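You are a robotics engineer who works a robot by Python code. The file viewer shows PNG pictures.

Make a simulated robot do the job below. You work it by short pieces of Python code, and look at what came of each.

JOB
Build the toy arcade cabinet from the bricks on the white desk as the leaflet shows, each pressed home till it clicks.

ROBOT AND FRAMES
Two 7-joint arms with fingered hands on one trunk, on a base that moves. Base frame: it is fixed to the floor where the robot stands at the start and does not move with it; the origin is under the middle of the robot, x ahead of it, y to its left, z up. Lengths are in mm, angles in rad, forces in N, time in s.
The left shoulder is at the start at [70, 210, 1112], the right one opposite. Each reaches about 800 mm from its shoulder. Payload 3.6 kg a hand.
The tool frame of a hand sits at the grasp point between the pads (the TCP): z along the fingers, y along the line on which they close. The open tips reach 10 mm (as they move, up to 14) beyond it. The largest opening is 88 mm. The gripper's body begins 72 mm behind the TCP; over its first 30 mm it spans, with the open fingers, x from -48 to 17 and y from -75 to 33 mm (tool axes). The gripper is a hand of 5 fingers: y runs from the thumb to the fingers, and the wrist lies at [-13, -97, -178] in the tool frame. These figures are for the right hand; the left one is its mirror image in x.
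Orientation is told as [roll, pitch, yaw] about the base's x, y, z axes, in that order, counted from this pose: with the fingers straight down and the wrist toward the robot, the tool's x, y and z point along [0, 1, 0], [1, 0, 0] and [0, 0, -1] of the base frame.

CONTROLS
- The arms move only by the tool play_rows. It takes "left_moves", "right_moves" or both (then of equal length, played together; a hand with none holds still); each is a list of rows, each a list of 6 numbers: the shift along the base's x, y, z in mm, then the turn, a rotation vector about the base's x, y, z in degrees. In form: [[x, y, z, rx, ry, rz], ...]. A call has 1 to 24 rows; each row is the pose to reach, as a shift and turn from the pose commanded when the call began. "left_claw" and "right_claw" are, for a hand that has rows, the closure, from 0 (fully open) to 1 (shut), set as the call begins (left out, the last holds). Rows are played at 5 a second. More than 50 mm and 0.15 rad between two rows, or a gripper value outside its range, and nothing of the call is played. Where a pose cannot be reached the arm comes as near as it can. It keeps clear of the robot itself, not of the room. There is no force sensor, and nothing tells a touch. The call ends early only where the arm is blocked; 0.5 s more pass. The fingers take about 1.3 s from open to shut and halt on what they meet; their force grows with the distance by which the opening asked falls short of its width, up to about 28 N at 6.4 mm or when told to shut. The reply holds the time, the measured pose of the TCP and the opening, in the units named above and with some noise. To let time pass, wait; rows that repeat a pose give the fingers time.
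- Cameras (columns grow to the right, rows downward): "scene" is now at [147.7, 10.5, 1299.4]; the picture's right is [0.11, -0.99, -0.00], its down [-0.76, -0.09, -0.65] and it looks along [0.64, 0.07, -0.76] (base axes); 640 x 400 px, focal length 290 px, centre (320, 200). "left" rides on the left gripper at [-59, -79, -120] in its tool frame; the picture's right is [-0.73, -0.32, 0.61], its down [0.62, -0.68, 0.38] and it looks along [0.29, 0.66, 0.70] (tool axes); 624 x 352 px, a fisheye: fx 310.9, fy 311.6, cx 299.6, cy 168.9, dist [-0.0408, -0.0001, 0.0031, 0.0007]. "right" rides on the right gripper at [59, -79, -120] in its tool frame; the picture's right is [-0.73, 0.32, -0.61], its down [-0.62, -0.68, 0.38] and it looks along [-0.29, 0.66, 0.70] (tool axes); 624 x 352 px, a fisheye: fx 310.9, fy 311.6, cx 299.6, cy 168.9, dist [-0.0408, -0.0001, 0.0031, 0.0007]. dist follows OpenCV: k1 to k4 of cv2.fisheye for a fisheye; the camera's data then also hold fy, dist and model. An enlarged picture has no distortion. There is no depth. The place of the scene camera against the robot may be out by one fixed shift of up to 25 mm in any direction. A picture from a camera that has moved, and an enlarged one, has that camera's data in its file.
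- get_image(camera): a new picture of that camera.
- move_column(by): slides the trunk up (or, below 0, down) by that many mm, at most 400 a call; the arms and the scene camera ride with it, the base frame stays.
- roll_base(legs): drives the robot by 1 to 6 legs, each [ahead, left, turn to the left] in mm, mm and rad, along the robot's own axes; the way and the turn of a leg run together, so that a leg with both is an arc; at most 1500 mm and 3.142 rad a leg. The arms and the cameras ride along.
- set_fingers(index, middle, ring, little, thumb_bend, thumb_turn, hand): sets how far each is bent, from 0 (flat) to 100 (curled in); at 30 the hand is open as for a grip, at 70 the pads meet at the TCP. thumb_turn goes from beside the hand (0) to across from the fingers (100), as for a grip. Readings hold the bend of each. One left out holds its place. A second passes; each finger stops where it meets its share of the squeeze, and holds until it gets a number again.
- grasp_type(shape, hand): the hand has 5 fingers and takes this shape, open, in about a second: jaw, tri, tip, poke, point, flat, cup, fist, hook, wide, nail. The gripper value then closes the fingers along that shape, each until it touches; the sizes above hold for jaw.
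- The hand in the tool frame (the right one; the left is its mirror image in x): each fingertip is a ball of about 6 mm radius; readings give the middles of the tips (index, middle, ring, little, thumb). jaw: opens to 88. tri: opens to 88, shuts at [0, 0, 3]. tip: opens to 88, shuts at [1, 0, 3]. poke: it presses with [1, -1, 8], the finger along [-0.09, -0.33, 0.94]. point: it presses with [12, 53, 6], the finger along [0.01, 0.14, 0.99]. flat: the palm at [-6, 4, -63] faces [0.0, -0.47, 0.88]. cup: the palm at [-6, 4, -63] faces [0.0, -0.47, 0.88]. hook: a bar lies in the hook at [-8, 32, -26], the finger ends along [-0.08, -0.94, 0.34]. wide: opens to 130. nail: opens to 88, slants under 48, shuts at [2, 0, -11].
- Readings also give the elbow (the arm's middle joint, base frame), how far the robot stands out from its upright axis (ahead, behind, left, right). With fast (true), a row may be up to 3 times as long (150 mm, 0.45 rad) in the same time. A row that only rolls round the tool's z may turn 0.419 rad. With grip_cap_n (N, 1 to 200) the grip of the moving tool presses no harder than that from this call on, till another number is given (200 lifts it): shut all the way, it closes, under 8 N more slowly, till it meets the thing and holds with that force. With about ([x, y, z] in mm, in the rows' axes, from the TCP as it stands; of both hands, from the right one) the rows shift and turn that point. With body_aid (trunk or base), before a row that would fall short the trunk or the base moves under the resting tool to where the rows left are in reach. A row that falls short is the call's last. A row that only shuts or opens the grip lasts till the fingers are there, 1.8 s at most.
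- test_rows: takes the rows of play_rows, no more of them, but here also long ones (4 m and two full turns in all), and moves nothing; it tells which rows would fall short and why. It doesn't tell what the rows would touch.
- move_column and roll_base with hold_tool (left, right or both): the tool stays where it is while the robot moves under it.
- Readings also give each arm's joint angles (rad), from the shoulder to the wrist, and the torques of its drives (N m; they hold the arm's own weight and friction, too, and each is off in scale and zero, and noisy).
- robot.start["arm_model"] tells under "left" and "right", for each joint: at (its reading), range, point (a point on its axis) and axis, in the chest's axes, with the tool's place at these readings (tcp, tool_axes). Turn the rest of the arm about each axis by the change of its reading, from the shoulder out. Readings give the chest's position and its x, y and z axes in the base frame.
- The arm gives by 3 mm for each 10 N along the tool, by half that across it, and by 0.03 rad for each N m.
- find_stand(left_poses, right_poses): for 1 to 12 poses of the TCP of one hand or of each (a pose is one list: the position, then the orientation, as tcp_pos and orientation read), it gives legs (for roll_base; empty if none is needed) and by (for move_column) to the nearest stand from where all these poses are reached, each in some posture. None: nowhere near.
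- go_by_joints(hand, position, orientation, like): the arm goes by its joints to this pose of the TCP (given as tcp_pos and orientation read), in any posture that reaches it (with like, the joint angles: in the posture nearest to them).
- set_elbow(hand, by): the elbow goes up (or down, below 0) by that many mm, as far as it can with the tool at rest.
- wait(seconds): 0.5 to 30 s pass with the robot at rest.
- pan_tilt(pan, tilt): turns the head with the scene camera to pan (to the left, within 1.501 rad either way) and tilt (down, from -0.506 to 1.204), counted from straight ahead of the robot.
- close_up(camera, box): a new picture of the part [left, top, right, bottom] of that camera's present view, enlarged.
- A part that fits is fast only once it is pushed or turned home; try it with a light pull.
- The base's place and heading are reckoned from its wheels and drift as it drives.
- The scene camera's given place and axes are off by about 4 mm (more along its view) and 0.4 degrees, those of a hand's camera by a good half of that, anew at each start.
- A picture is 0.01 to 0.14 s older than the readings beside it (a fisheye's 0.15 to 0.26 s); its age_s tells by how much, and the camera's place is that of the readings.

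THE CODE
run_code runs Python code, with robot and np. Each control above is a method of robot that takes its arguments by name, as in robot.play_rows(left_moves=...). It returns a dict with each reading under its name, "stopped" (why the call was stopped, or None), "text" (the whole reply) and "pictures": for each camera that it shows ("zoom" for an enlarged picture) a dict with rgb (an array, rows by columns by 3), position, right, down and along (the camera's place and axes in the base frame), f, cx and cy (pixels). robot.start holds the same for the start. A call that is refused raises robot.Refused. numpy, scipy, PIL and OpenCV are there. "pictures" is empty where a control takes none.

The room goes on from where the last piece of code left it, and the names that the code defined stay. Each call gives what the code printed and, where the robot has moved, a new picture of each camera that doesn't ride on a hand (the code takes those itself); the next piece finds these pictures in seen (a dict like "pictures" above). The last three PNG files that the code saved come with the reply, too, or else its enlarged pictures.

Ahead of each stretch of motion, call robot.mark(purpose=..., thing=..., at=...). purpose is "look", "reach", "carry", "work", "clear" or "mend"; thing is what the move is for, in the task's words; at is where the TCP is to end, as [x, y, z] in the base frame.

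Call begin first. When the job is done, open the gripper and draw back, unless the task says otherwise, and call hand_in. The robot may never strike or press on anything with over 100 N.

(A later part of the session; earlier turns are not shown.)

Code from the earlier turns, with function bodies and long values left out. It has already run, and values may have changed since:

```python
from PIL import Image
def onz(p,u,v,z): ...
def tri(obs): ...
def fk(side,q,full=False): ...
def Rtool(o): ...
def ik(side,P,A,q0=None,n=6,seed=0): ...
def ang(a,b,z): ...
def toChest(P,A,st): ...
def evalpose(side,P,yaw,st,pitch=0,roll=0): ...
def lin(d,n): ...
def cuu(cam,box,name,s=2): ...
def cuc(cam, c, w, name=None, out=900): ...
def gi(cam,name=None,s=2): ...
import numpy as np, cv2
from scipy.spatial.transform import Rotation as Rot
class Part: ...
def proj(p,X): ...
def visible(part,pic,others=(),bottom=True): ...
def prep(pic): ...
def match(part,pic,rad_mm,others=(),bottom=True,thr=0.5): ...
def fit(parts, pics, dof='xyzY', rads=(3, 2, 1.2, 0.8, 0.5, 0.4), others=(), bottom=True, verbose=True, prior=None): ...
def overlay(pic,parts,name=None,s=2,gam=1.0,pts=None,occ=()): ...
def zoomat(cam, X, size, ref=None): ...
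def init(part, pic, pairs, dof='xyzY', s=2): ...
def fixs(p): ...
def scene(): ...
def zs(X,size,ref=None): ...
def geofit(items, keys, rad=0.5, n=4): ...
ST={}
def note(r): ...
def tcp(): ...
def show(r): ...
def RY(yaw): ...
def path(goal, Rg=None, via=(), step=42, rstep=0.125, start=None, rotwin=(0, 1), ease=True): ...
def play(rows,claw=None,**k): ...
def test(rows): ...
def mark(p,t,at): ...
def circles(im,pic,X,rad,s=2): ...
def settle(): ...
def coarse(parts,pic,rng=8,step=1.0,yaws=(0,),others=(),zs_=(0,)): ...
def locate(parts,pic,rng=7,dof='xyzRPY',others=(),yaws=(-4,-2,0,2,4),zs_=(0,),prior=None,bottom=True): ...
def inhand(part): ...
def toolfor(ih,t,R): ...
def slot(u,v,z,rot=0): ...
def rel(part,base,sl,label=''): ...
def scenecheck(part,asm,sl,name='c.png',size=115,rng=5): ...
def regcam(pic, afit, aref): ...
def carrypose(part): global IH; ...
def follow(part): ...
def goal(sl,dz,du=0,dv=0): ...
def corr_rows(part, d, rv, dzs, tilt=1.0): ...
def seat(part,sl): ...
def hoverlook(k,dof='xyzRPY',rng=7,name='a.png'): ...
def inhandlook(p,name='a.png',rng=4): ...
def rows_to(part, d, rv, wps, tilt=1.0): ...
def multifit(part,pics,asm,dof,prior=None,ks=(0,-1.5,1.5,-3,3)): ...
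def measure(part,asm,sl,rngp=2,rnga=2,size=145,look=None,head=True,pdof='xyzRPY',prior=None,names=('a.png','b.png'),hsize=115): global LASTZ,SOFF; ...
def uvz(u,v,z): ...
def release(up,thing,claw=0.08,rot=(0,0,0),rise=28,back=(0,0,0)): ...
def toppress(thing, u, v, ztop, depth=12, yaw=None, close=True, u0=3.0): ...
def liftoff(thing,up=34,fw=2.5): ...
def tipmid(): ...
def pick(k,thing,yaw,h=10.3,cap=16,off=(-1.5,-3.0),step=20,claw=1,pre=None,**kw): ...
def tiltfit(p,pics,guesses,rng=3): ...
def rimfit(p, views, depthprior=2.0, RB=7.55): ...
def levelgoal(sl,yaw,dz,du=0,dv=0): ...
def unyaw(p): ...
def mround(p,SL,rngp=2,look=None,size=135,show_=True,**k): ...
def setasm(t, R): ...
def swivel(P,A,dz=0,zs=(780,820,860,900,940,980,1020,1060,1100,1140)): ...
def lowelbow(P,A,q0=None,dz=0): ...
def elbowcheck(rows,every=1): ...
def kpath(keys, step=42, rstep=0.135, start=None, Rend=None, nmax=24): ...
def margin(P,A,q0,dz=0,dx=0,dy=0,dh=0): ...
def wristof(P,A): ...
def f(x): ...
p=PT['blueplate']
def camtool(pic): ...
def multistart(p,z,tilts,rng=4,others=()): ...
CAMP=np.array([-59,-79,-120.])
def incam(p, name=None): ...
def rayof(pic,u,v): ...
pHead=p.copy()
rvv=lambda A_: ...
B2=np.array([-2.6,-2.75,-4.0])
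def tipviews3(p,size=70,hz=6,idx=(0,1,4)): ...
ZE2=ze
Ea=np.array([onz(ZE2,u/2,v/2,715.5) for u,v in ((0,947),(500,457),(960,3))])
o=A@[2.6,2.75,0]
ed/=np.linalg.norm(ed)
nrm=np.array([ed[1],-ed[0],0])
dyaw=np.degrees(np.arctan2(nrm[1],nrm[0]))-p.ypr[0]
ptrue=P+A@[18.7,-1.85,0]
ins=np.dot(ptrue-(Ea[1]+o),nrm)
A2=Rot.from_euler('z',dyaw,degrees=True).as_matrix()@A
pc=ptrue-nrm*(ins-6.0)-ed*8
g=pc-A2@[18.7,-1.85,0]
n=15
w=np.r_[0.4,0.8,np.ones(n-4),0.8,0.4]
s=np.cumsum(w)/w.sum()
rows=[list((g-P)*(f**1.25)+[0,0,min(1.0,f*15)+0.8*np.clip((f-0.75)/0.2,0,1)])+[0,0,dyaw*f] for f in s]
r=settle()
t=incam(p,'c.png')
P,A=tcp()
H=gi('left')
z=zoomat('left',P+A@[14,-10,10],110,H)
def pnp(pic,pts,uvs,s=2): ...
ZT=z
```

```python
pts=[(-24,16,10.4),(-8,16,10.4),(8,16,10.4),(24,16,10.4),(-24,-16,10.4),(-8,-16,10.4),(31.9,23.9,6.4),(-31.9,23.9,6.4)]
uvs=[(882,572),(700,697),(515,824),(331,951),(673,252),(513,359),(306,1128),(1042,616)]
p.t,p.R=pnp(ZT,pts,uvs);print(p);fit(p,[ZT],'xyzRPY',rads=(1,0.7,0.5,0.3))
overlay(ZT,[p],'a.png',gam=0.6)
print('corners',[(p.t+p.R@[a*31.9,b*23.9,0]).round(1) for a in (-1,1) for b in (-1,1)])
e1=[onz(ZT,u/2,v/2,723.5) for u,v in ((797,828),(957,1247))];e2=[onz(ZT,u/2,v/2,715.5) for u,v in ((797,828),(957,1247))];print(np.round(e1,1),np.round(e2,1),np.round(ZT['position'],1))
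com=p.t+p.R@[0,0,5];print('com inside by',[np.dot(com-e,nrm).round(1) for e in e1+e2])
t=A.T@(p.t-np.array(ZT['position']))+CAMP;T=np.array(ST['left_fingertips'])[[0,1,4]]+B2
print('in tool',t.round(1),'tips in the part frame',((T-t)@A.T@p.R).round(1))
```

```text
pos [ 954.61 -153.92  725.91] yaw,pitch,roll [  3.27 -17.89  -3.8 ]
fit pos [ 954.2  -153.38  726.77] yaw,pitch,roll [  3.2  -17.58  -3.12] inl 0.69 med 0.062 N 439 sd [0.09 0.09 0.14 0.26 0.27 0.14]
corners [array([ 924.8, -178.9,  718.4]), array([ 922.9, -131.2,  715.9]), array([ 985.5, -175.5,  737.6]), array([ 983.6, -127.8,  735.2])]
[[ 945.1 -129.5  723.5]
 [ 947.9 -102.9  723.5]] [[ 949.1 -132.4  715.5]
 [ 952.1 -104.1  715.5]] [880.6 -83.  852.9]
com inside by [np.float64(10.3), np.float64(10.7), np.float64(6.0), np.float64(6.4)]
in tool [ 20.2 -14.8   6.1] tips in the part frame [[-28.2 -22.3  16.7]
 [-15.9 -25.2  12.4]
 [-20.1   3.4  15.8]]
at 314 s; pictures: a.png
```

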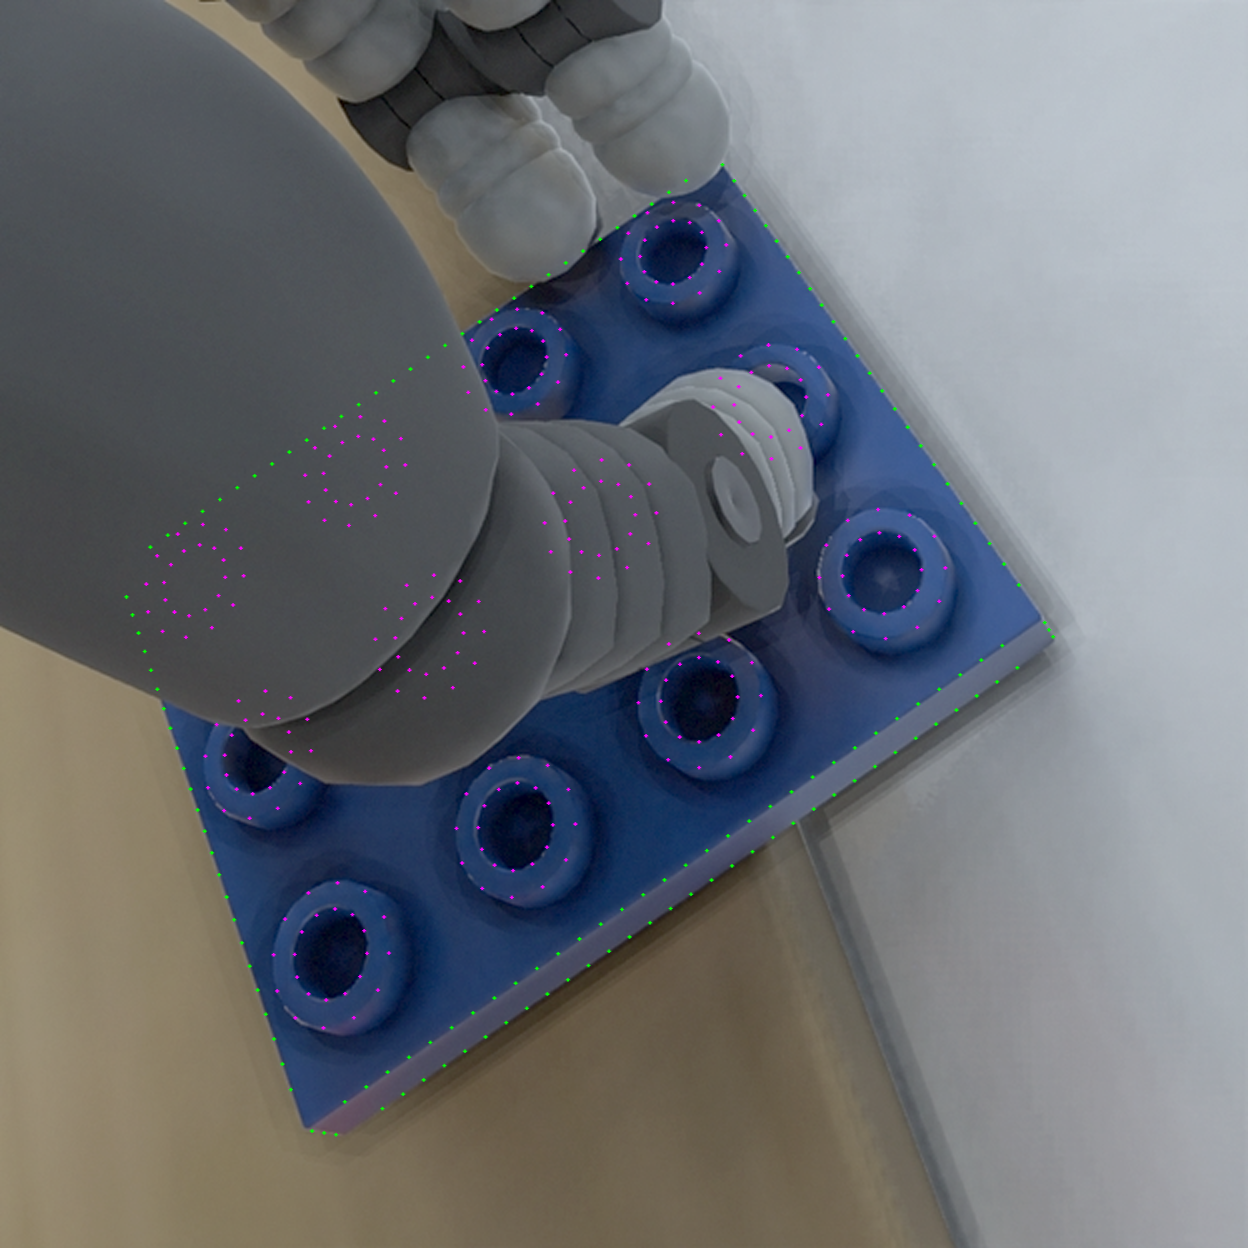

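```python
P,A=tcp();mark('mend','blue 3x4 plate',P+[0,0,11])
r=play([[0,0,z_,0,0,0] for z_ in (0.8,2,3.6,5.6,8,11)],claw=0.74);r=settle();show(r)
p.R=Rot.from_euler('z',3,degrees=True).as_matrix();p.t=np.array([955,-153.4,724.])
H=gi('left');z=zoomat('left',p.t,115,H);locate(p,z,rng=7,dof='xyzY',yaws=(-6,-3,0,3,6));fit(p,[z],'xyzRPY',rads=(1,0.7,0.5,0.3));overlay(z,[p],'a.png',gam=0.6);ZT=z
zc=zs(p.t+[-10,0,0],110);Image.fromarray(cv2.resize(zc['rgb'],None,fx=2,fy=2,interpolation=cv2.INTER_CUBIC)).save('b.png')
```

```text
stop None tcp [934.6, -165.3, 744.0] [0.001, 0.0, -1.652] w 22.5 elbow [722.1, 65.1, 1039.8] chest z 983.5
  q [0.037, 1.791, -0.403, 1.991, 2.339, -0.908, -1.395] tau [6.88, 10.4, 6.57, -0.49, 0.53, 0.18, -0.02]
  tips [[-7.9, 18.7, 3.3], [7.0, 17.4, 3.7], [21.8, -6.2, -46.7], [31.1, -7.3, -51.6], [0.4, -18.4, 2.0]]
stop None tcp [934.4, -167.1, 743.7] [-0.001, 0.0, -1.652] w 22.5 elbow [720.9, 64.6, 1038.5] chest z 983.5
  q [0.035, 1.789, -0.4, 1.993, 2.335, -0.906, -1.391] tau [6.12, 9.32, 6.9, -1.22, 0.36, 0.18, 0.01]
  tips [[-7.9, 18.7, 3.3], [7.0, 17.4, 3.7], [21.8, -6.2, -46.7], [31.1, -7.3, -51.6], [0.4, -18.4, 2.0]]
fit pos [ 954.27 -151.76  724.55] yaw,pitch,roll [0.53 0.   0.  ] inl 0.75 med 0.064 N 465 sd [0.08 0.07 0.15 0.09]
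fit pos [ 954.21 -151.71  724.62] yaw,pitch,roll [0.49 0.15 0.04] inl 0.75 med 0.060 N 465 sd [0.11 0.1  0.18 0.22 0.19 0.11]
at 317 s; pictures: scene, a.png, b.png
```

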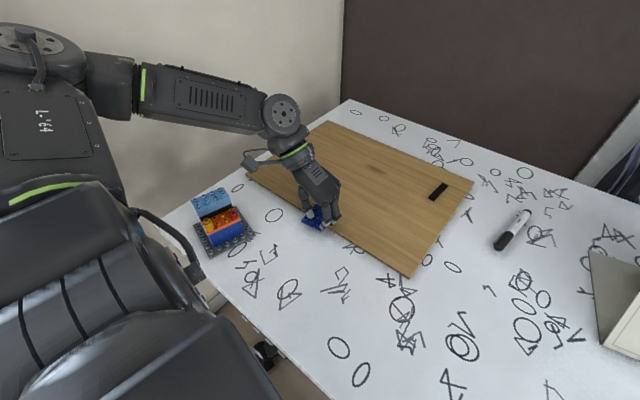

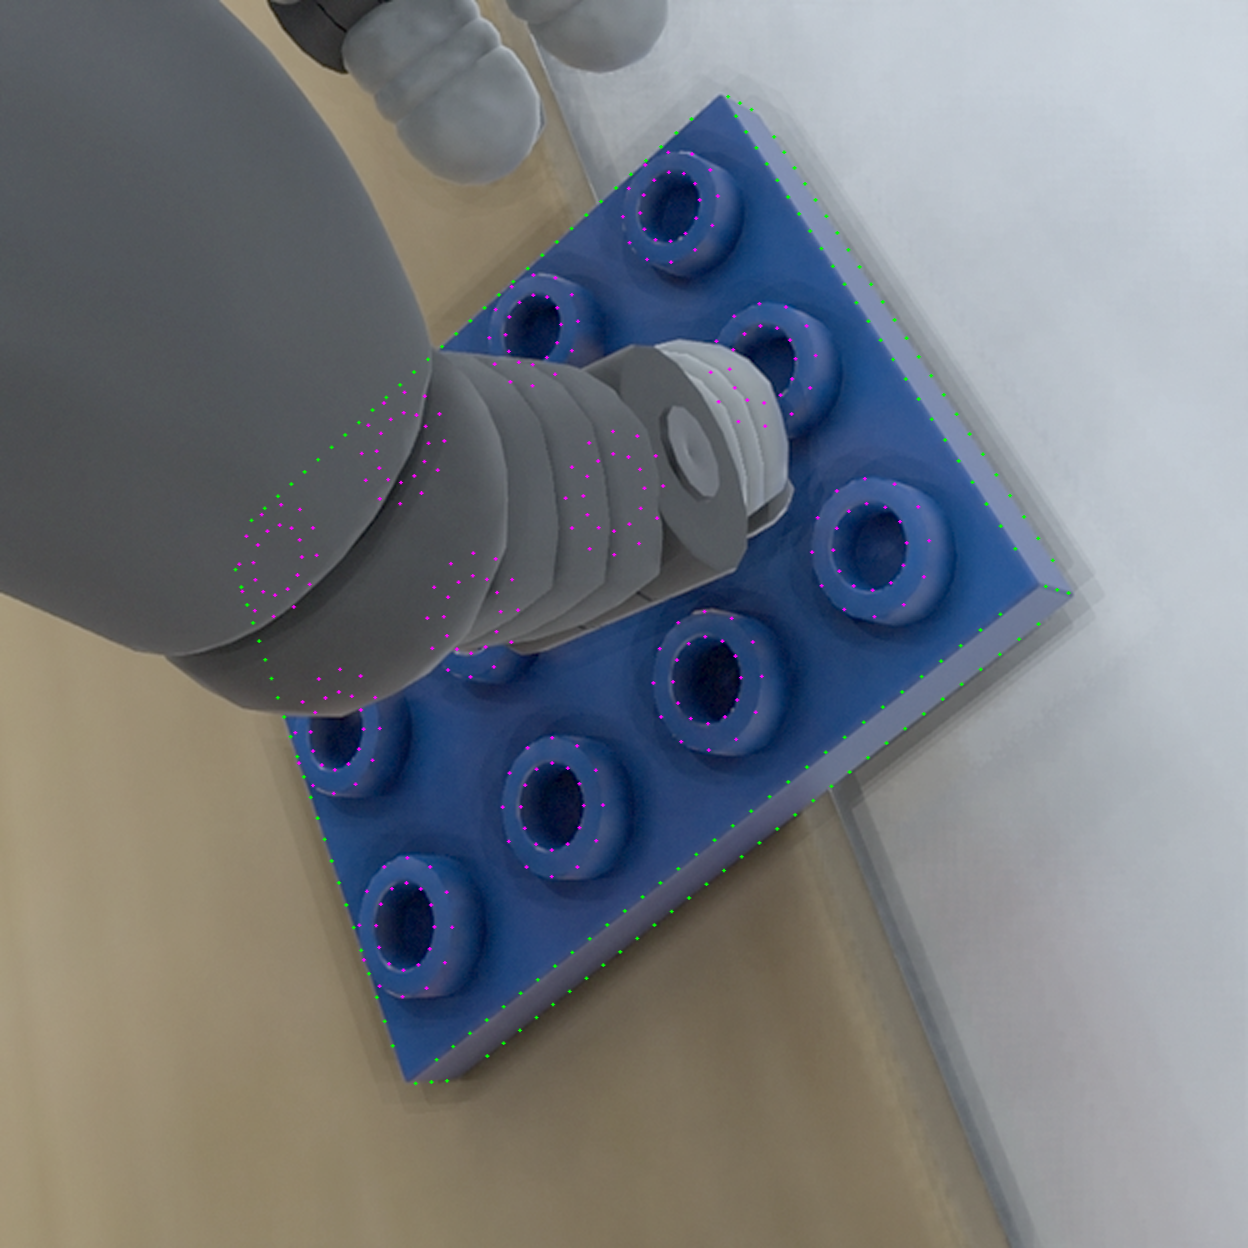

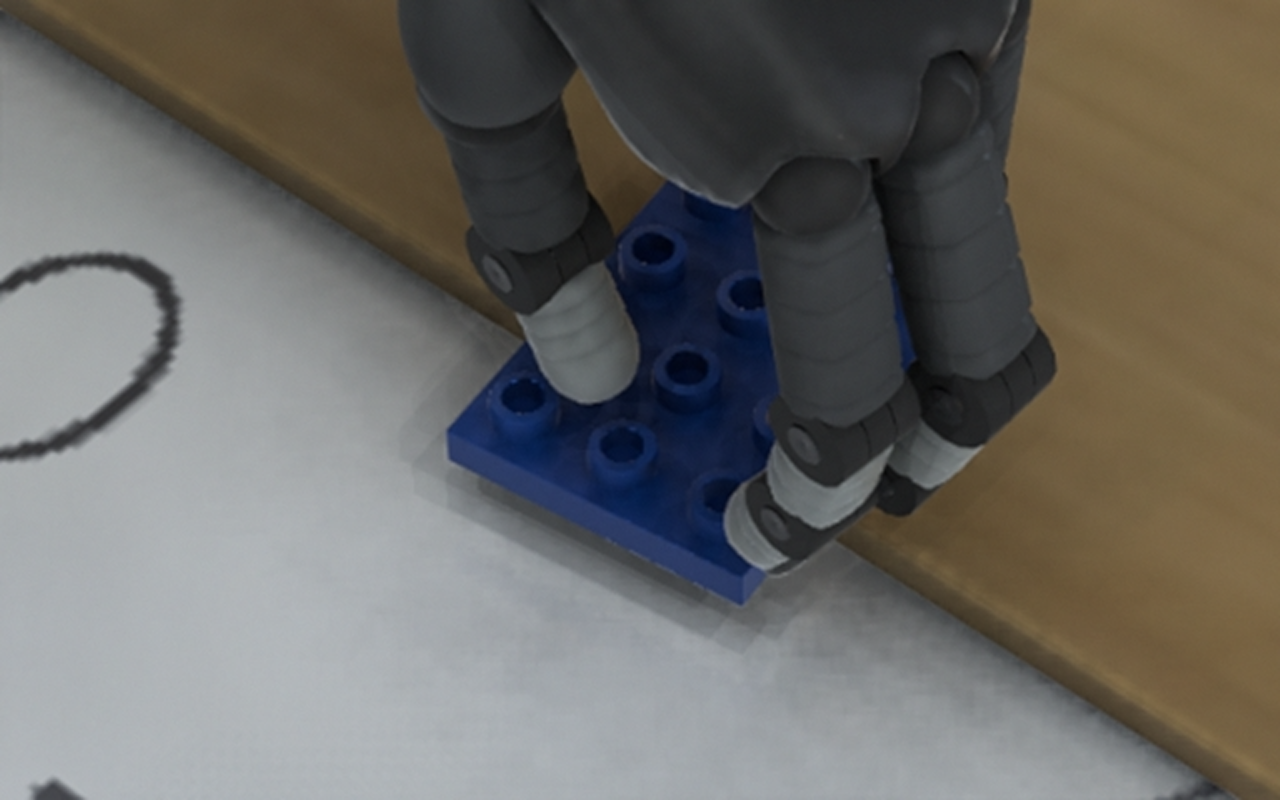

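```python
for zz in (-9,-7.5,-1):
    E=np.array([onz(ZT,u/2,v/2,p.t[2]+zz) for u,v in ((535,65),(588,200),(829,795),(1005,1240))]);print(zz,((E-p.t)@p.R)[:,:2].round(1).tolist())
for zz in (0,):
    E=np.array([onz(ZT,u/2,v/2,p.t[2]+zz) for u,v in ((560,205),(790,830),(940,1220))]);print('top rounding',((E-p.t)@p.R)[:,:2].round(1).tolist())
p3=p.copy();locate(p3,zc,rng=9,dof='xy',yaws=(0,));zc2=regcam(zc,p3,p)
for zz in (-9,-7.5):
    E=np.array([onz(zc2,u/2,v/2,p.t[2]+zz) for u,v in ((0,15),(450,297),(850,549),(1250,800))]);print('head',zz,((E-p.t)@p.R)[:,:2].round(1).tolist())
t=incam(p)
```

```text
-9 [[-12.1, -52.0], [-10.0, -35.3], [-3.6, 21.2], [0.1, 50.7]]
-7.5 [[-12.7, -50.8], [-10.6, -34.2], [-4.3, 21.7], [-0.7, 50.9]]
-1 [[-15.3, -45.5], [-13.4, -29.6], [-7.3, 23.8], [-3.8, 51.8]]
top rounding [[-11.1, -30.6], [-3.7, 24.4], [-0.8, 49.0]]
fit pos [ 953.23 -158.74  724.62] yaw,pitch,roll [0.49 0.15 0.04] inl 0.54 med 0.126 N 463 sd [0.05 0.05]
head -9 [[9.7, 136.1], [-0.9, 45.0], [-9.6, -27.2], [-17.2, -92.3]]
head -7.5 [[8.6, 134.9], [-2.0, 44.2], [-10.6, -27.8], [-18.2, -92.7]]
in tool [ 18.9 -16.2  20.1] axis [ 0.002  0.001 -1.   ] x [ 0.996 -0.091  0.002] inl 0.75
at 317 s; pictures: 1105_zoom.png
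```

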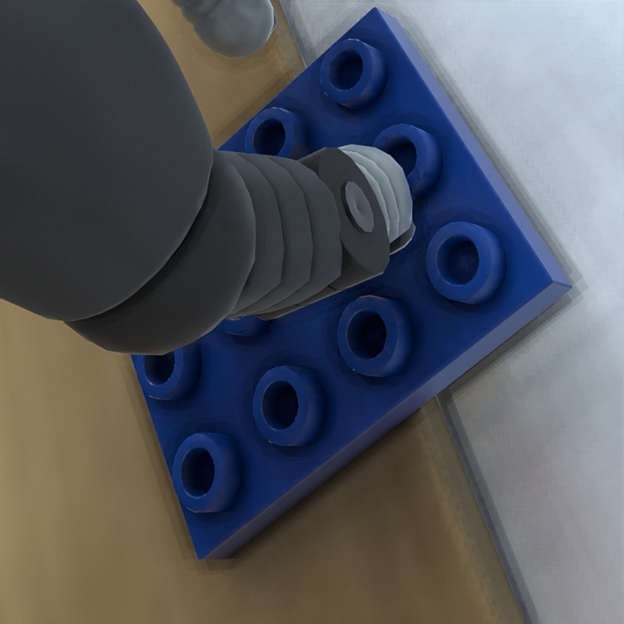

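```python
P,A=tcp();dv=A@np.array([2.0,-11.7,0]);dv[2]=-18.5
rows=[list(dv*[f,f,g_])+[0,0,0] for f,g_ in ((0.25,0),(0.65,0),(0.92,0.03),(1,0.25),(1,0.6),(1,0.88),(1,1))]
if test(rows):
    mark('reach','blue 3x4 plate',P+dv)
    r=play(rows,claw=0.32);r=settle();show(r)
    t=incam(p,'c.png');P,A=tcp();T=np.array(ST['left_fingertips'])[[0,1,4]]+B2
    print('tips in the part frame',((T-t)@A.T@p.R).round(1))
    z,zc=tipviews3(p,75)
```

```text
every row is in reach
left fingertips at the last pose, as now bent (base frame): [[927.0, -171.0, 723.0], [942.0, -171.0, 722.0], [958.0, -149.0, 773.0], [968.0, -149.0, 778.0], [938.0, -136.0, 724.0]]
stop None tcp [936.4, -154.8, 725.5] [-0.003, -0.004, -1.652] w 59.9 elbow [719.5, 66.2, 1025.9] chest z 983.5
  q [0.033, 1.751, -0.436, 1.944, 2.321, -0.915, -1.442] tau [6.7, 10.42, 6.53, -1.57, 0.39, 0.4, 0.0]
  tips [[-8.0, 34.8, 3.2], [7.1, 35.8, 3.2], [21.8, -6.2, -46.7], [31.1, -7.3, -51.6], [0.2, -36.0, 3.7]]
stop None tcp [936.3, -154.4, 725.6] [-0.001, -0.003, -1.652] w 60.2 elbow [719.5, 66.2, 1025.9] chest z 983.5
  q [0.035, 1.751, -0.438, 1.944, 2.323, -0.916, -1.443] tau [6.56, 10.01, 7.27, -1.37, 0.32, 0.39, 0.06]
  tips [[-8.0, 34.8, 3.2], [6.7, 35.8, 2.9], [21.8, -6.2, -46.7], [31.1, -7.3, -51.6], [0.2, -36.0, 3.7]]
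in tool [17.5 -4.2  1.8] axis [ 0.     0.004 -1.   ] x [ 0.996 -0.093 -0.   ] inl 0.56
tips in the part frame [[-31.3 -33.6   2.8]
 [-16.7 -35.9   3.1]
 [-16.6  36.2   1.9]]
fit pos [ 954.11 -158.38  723.68] yaw,pitch,roll [ 0.58 -0.04  0.12] inl 0.57 med 0.100 N 464 sd [0.04 0.05]
at 319 s; pictures: scene, c.png, a.png, b.png
```

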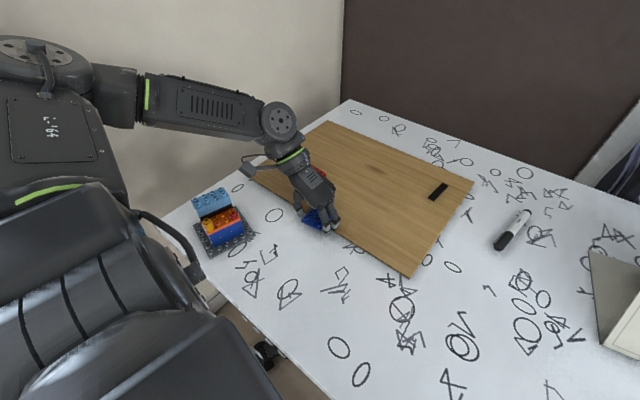

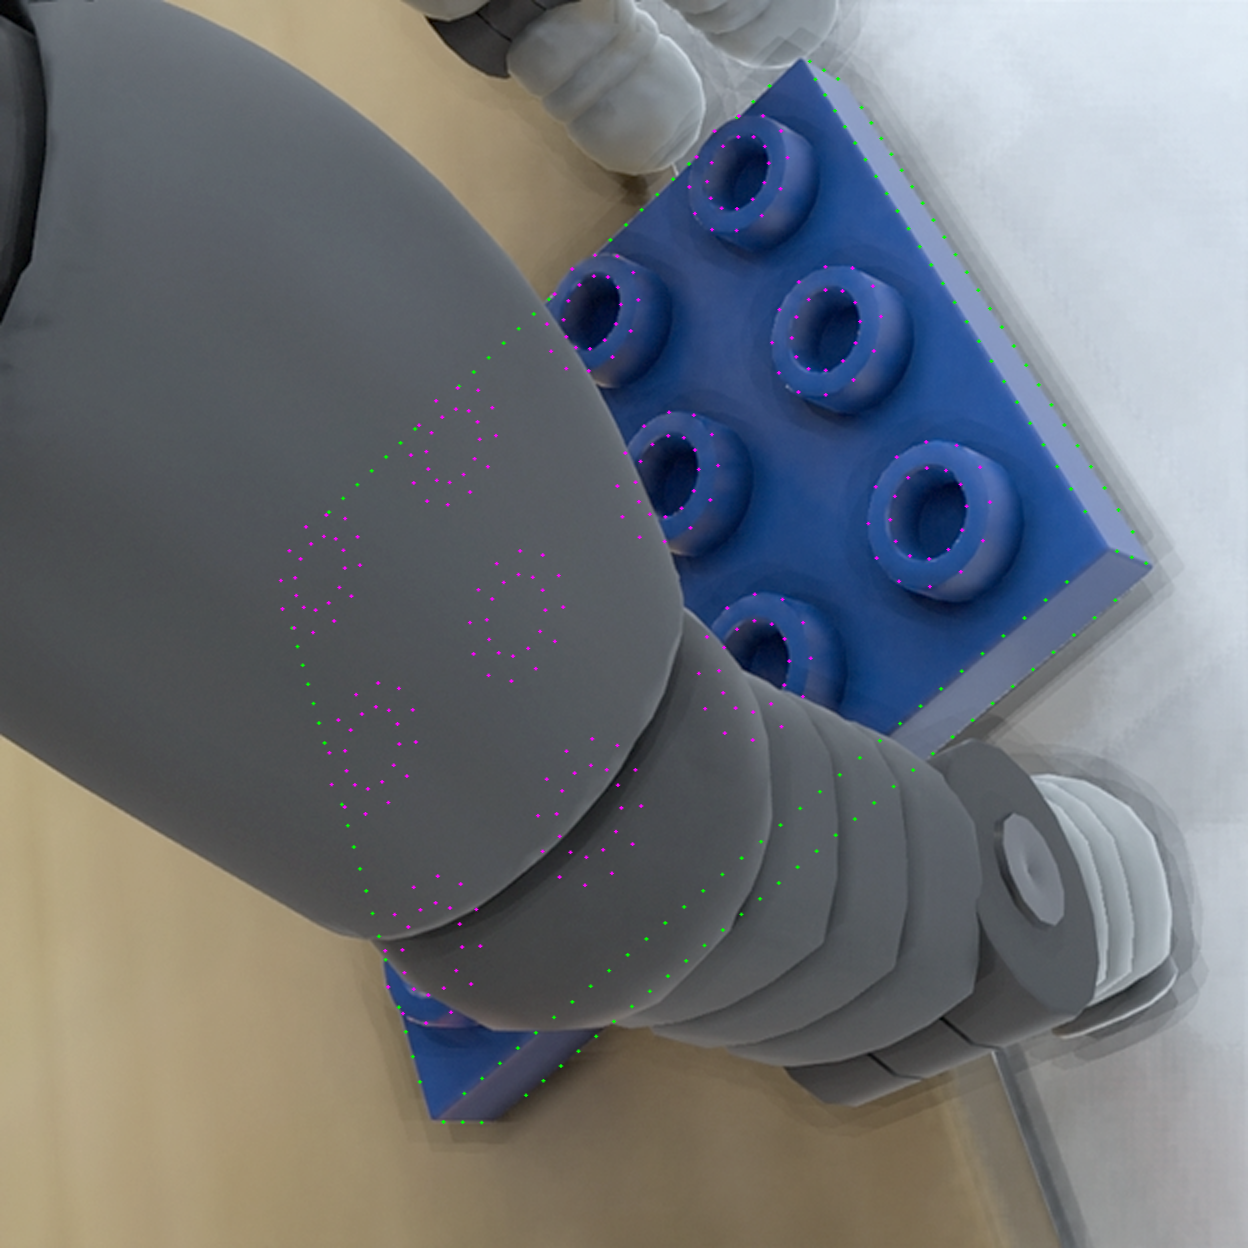

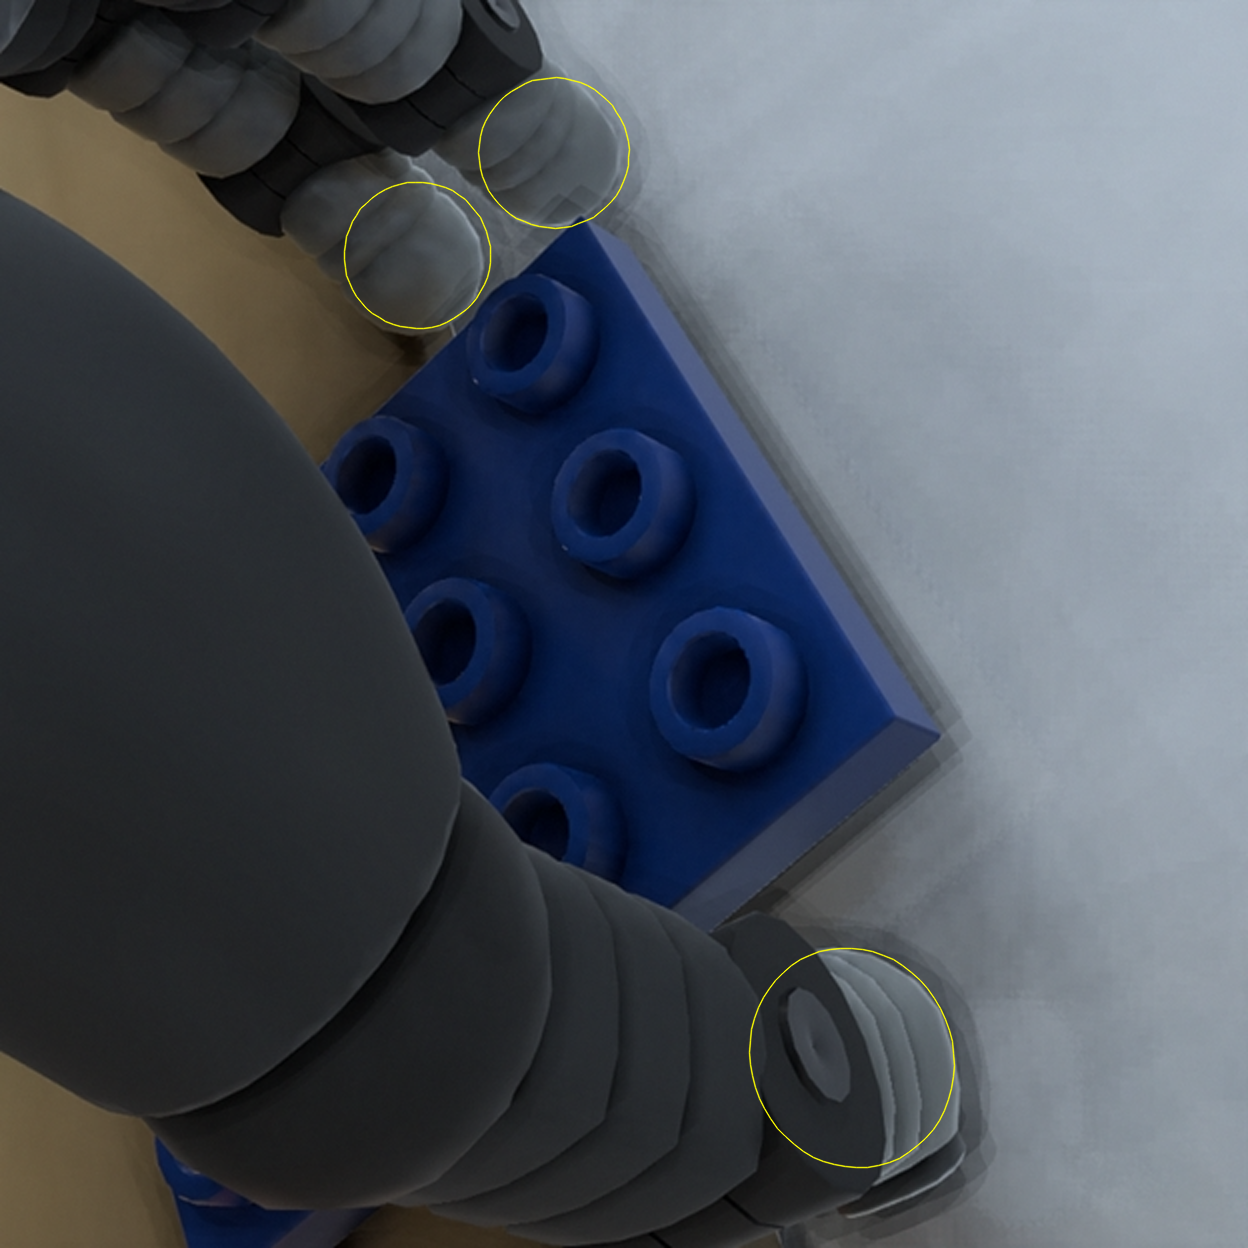

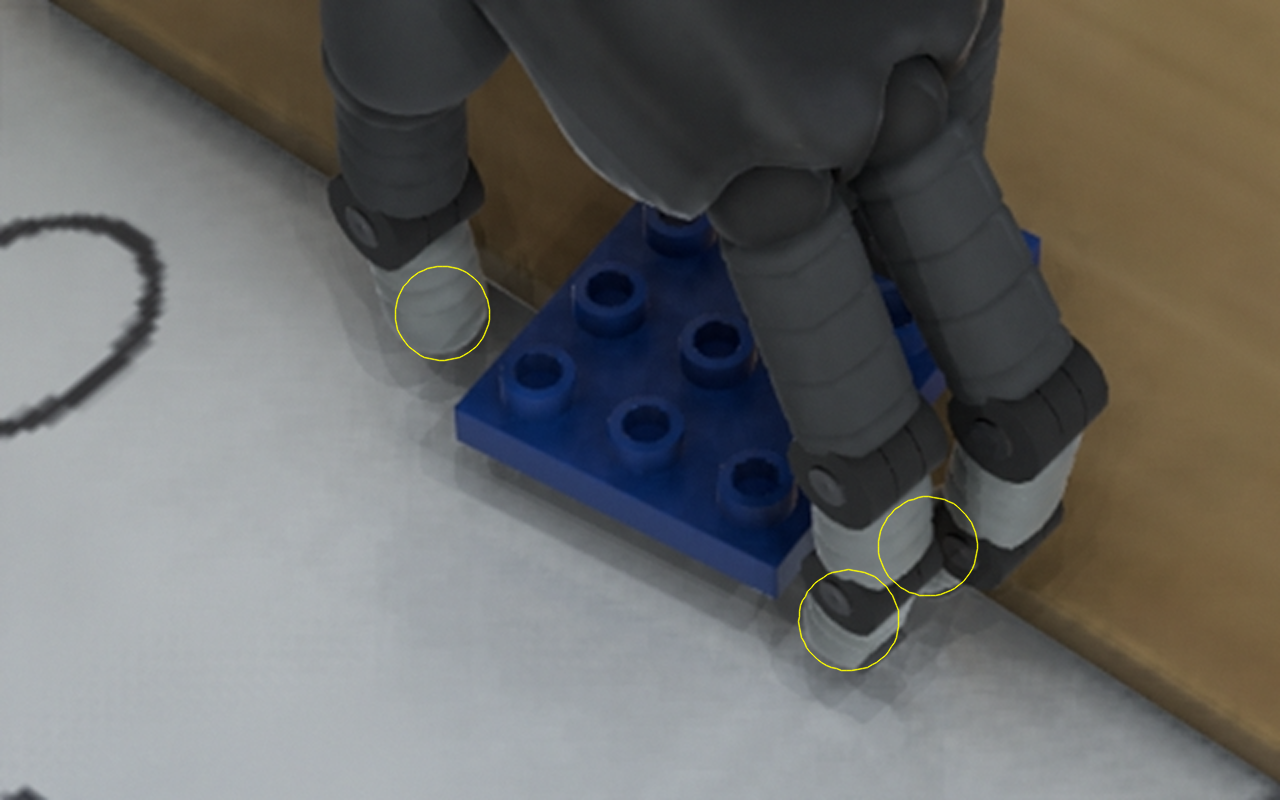

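```python
P,A=tcp();dv=A@np.array([1.0,-0.4,0]);dv[2]=0
r=play([list(dv)+[0,0,0]],claw=1,grip_cap_n=8);r=settle();show(r)
p.R=Rot.from_euler('z',-4.5,degrees=True).as_matrix()@p.R
H=gi('left');z=zoomat('left',p.t+[-8,0,3],90,H);multistart(p,z,[(0,0,0)],rng=4)
t=incam(p,'c.png');P,A=tcp();T=np.array(ST['left_fingertips'])[[0,1,4]]+B2
print('tips in the part frame',((T-t)@A.T@p.R).round(1))
z,zc=tipviews3(p,70)
```

```text
stop None tcp [937.5, -154.0, 725.9] [-0.001, -0.003, -1.652] w 46.4 elbow [722.8, 65.2, 1024.6] chest z 983.5
  q [0.03, 1.74, -0.426, 1.937, 2.314, -0.925, -1.436] tau [6.5, 10.41, 7.16, -1.97, 0.1, 0.66, -0.04]
  tips [[-7.2, 26.7, 4.2], [6.8, 29.1, 3.3], [21.8, -6.2, -46.7], [31.1, -7.3, -51.6], [0.2, -30.7, 3.1]]
stop None tcp [937.8, -153.8, 725.8] [-0.001, -0.003, -1.652] w 45.5 elbow [722.8, 65.2, 1024.6] chest z 983.5
  q [0.03, 1.74, -0.426, 1.937, 2.313, -0.925, -1.436] tau [6.97, 10.66, 6.59, -1.37, 0.32, 0.6, -0.04]
  tips [[-7.2, 27.4, 3.2], [6.8, 26.1, 3.7], [21.8, -6.2, -46.7], [31.1, -7.3, -51.6], [-0.1, -32.7, 3.0]]
pos [ 956.87 -148.21  724.53] yaw,pitch,roll [-1.16 -0.    0.16] inl 0.54 med 0.053
in tool [17.2 -6.9  1.7] axis [-0.002  0.005 -1.   ] x [ 0.998 -0.065 -0.002] inl 0.55
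tips in the part frame [[-28.9 -29.8   2.6]
 [-14.8 -29.4   2.1]
 [-18.1  29.8   2.5]]
fit pos [ 954.8  -156.26  724.39] yaw,pitch,roll [-1.18 -0.03  0.1 ] inl 0.56 med 0.109 N 465 sd [0.05 0.05]
at 320 s; pictures: scene, c.png, a.png, b.png
```

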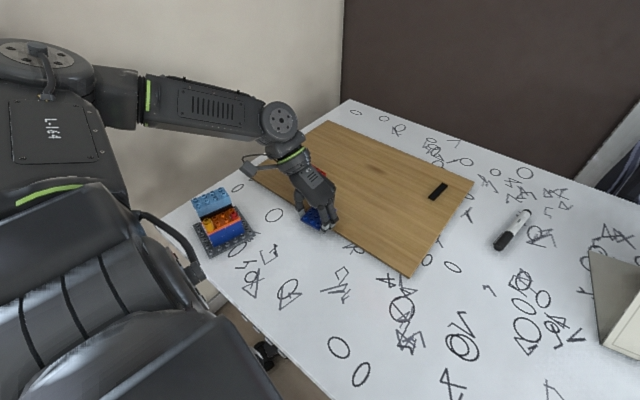

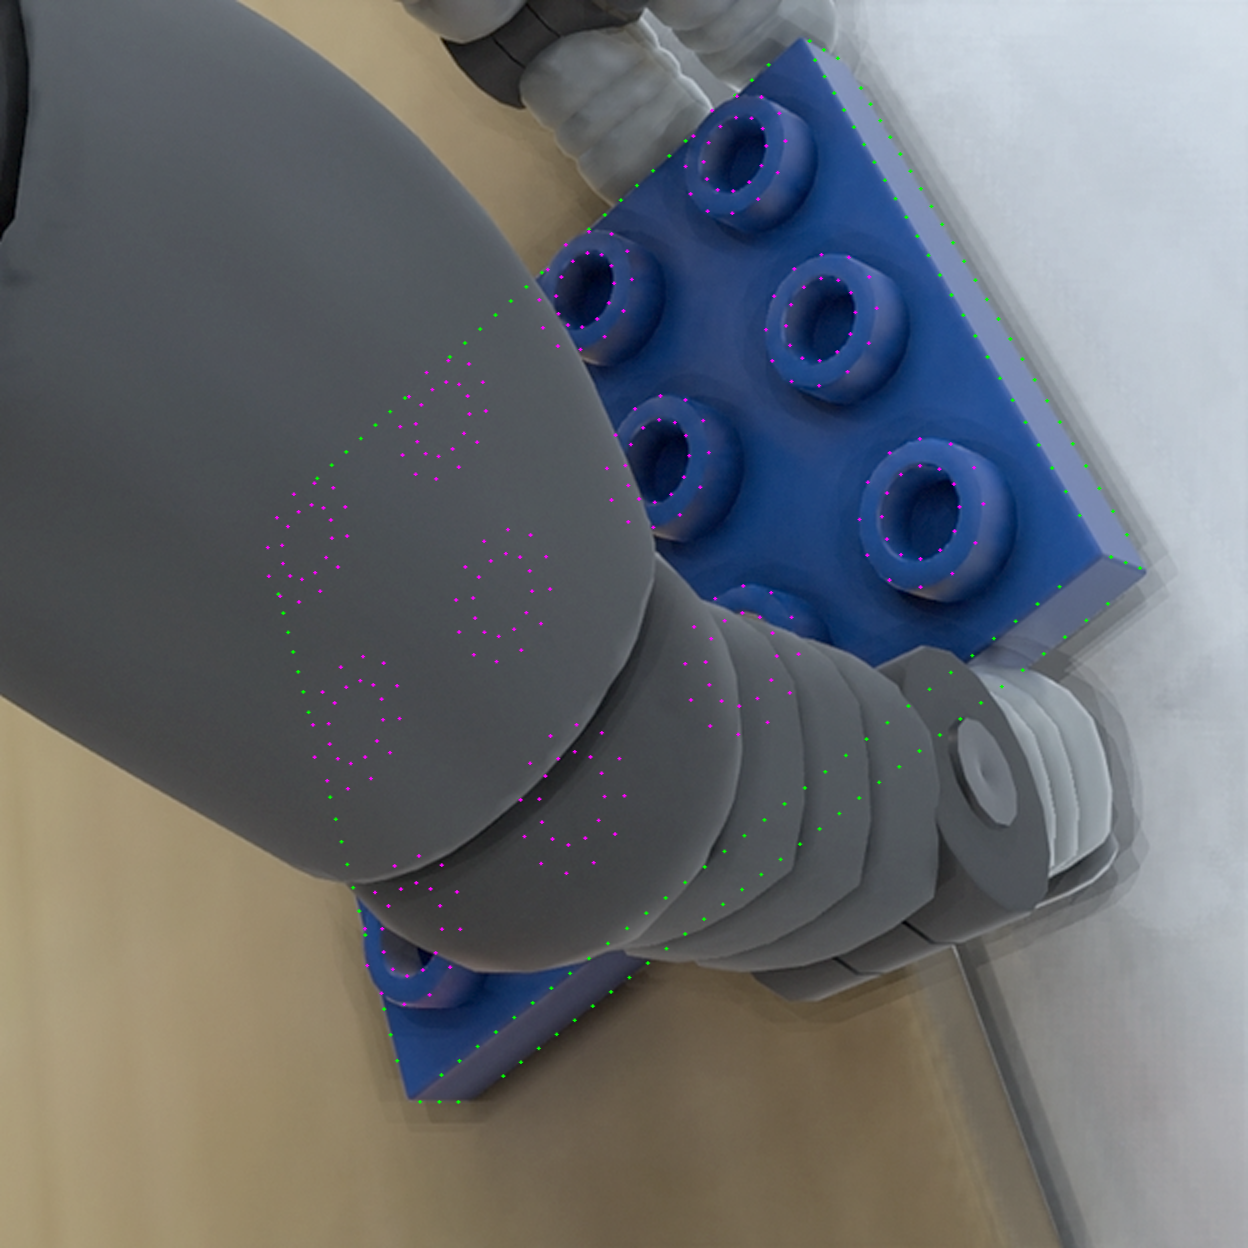

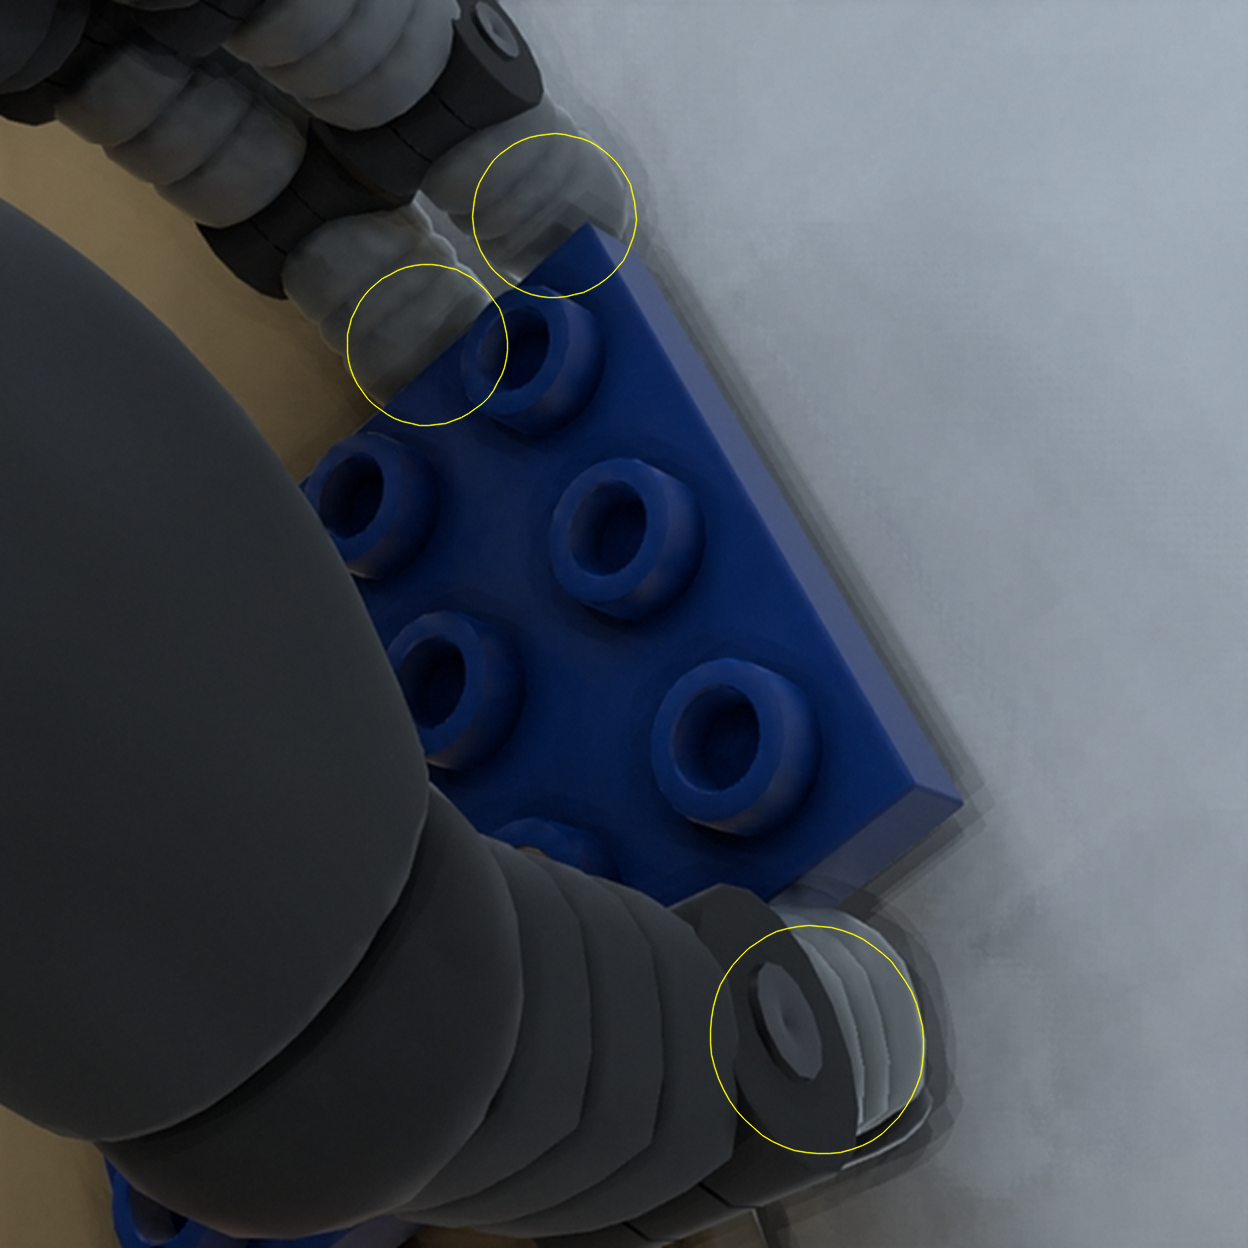

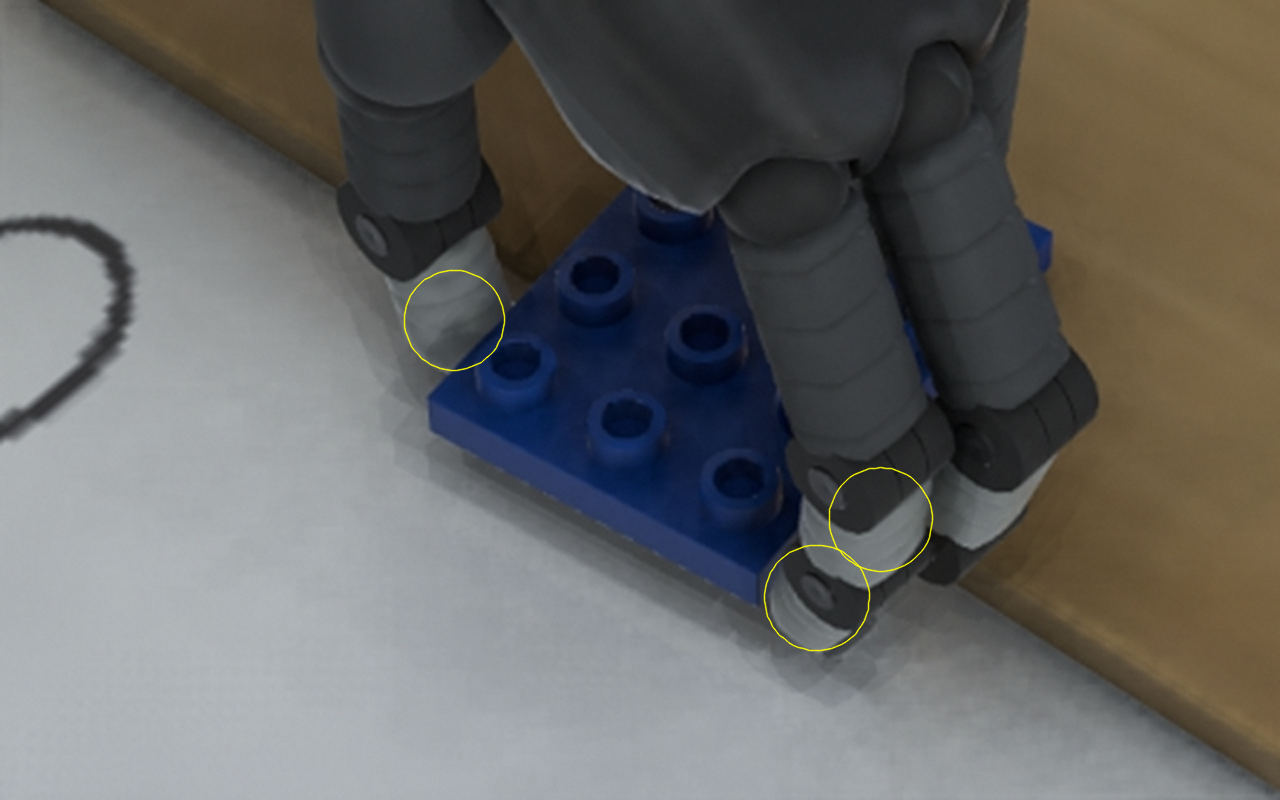

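```python
SL=(0,8,83.2,0)
carrypose(p);P0=tcp()[0]
mark('carry','blue 3x4 plate',P0+[0,0,20])
r=play([[0,0,z_,0,0,0] for z_ in (2,6,13,20)]);r=settle();show(r);follow(p)
t=incam(p,'c.png');P,A=tcp();T=np.array(ST['left_fingertips'])[[0,1,4]]+B2
print('tips in the part frame',((T-t)@A.T@p.R).round(1))
zc=zs(p.t+[0,0,0],90);Image.fromarray(cv2.resize(zc['rgb'],None,fx=2,fy=2,interpolation=cv2.INTER_CUBIC)).save('b.png')
```

```text
stop None tcp [939.0, -153.5, 746.9] [0.0, -0.002, -1.651] w 41.3 elbow [718.5, 65.8, 1038.8] chest z 983.5
  q [0.075, 1.791, -0.442, 1.953, 2.361, -0.941, -1.435] tau [6.28, 9.78, 7.01, -1.31, 0.49, 0.11, 0.03]
  tips [[-7.0, 26.0, 3.2], [6.9, 24.3, 3.2], [21.2, -5.5, -53.7], [31.0, -4.8, -59.3], [0.6, -29.6, 3.5]]
stop None tcp [939.0, -153.6, 746.8] [0.0, -0.002, -1.651] w 41.3 elbow [718.5, 65.8, 1038.8] chest z 983.5
  q [0.075, 1.791, -0.442, 1.953, 2.361, -0.941, -1.435] tau [6.42, 9.75, 6.96, -0.83, 0.43, 0.14, 0.1]
  tips [[-7.0, 26.0, 3.2], [6.9, 24.3, 3.2], [21.0, -4.4, -54.9], [30.5, -3.8, -59.1], [0.6, -29.6, 3.5]]
in tool [17.2 -6.   1.8] axis [ 0.021 -0.    -1.   ] x [ 0.998 -0.053  0.02 ] inl 0.59
tips in the part frame [[-28.3 -27.8   2.1]
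 [-14.3 -26.8   2.4]
 [-17.8  27.3   1.9]]
at 322 s; pictures: scene, c.png, b.png
```

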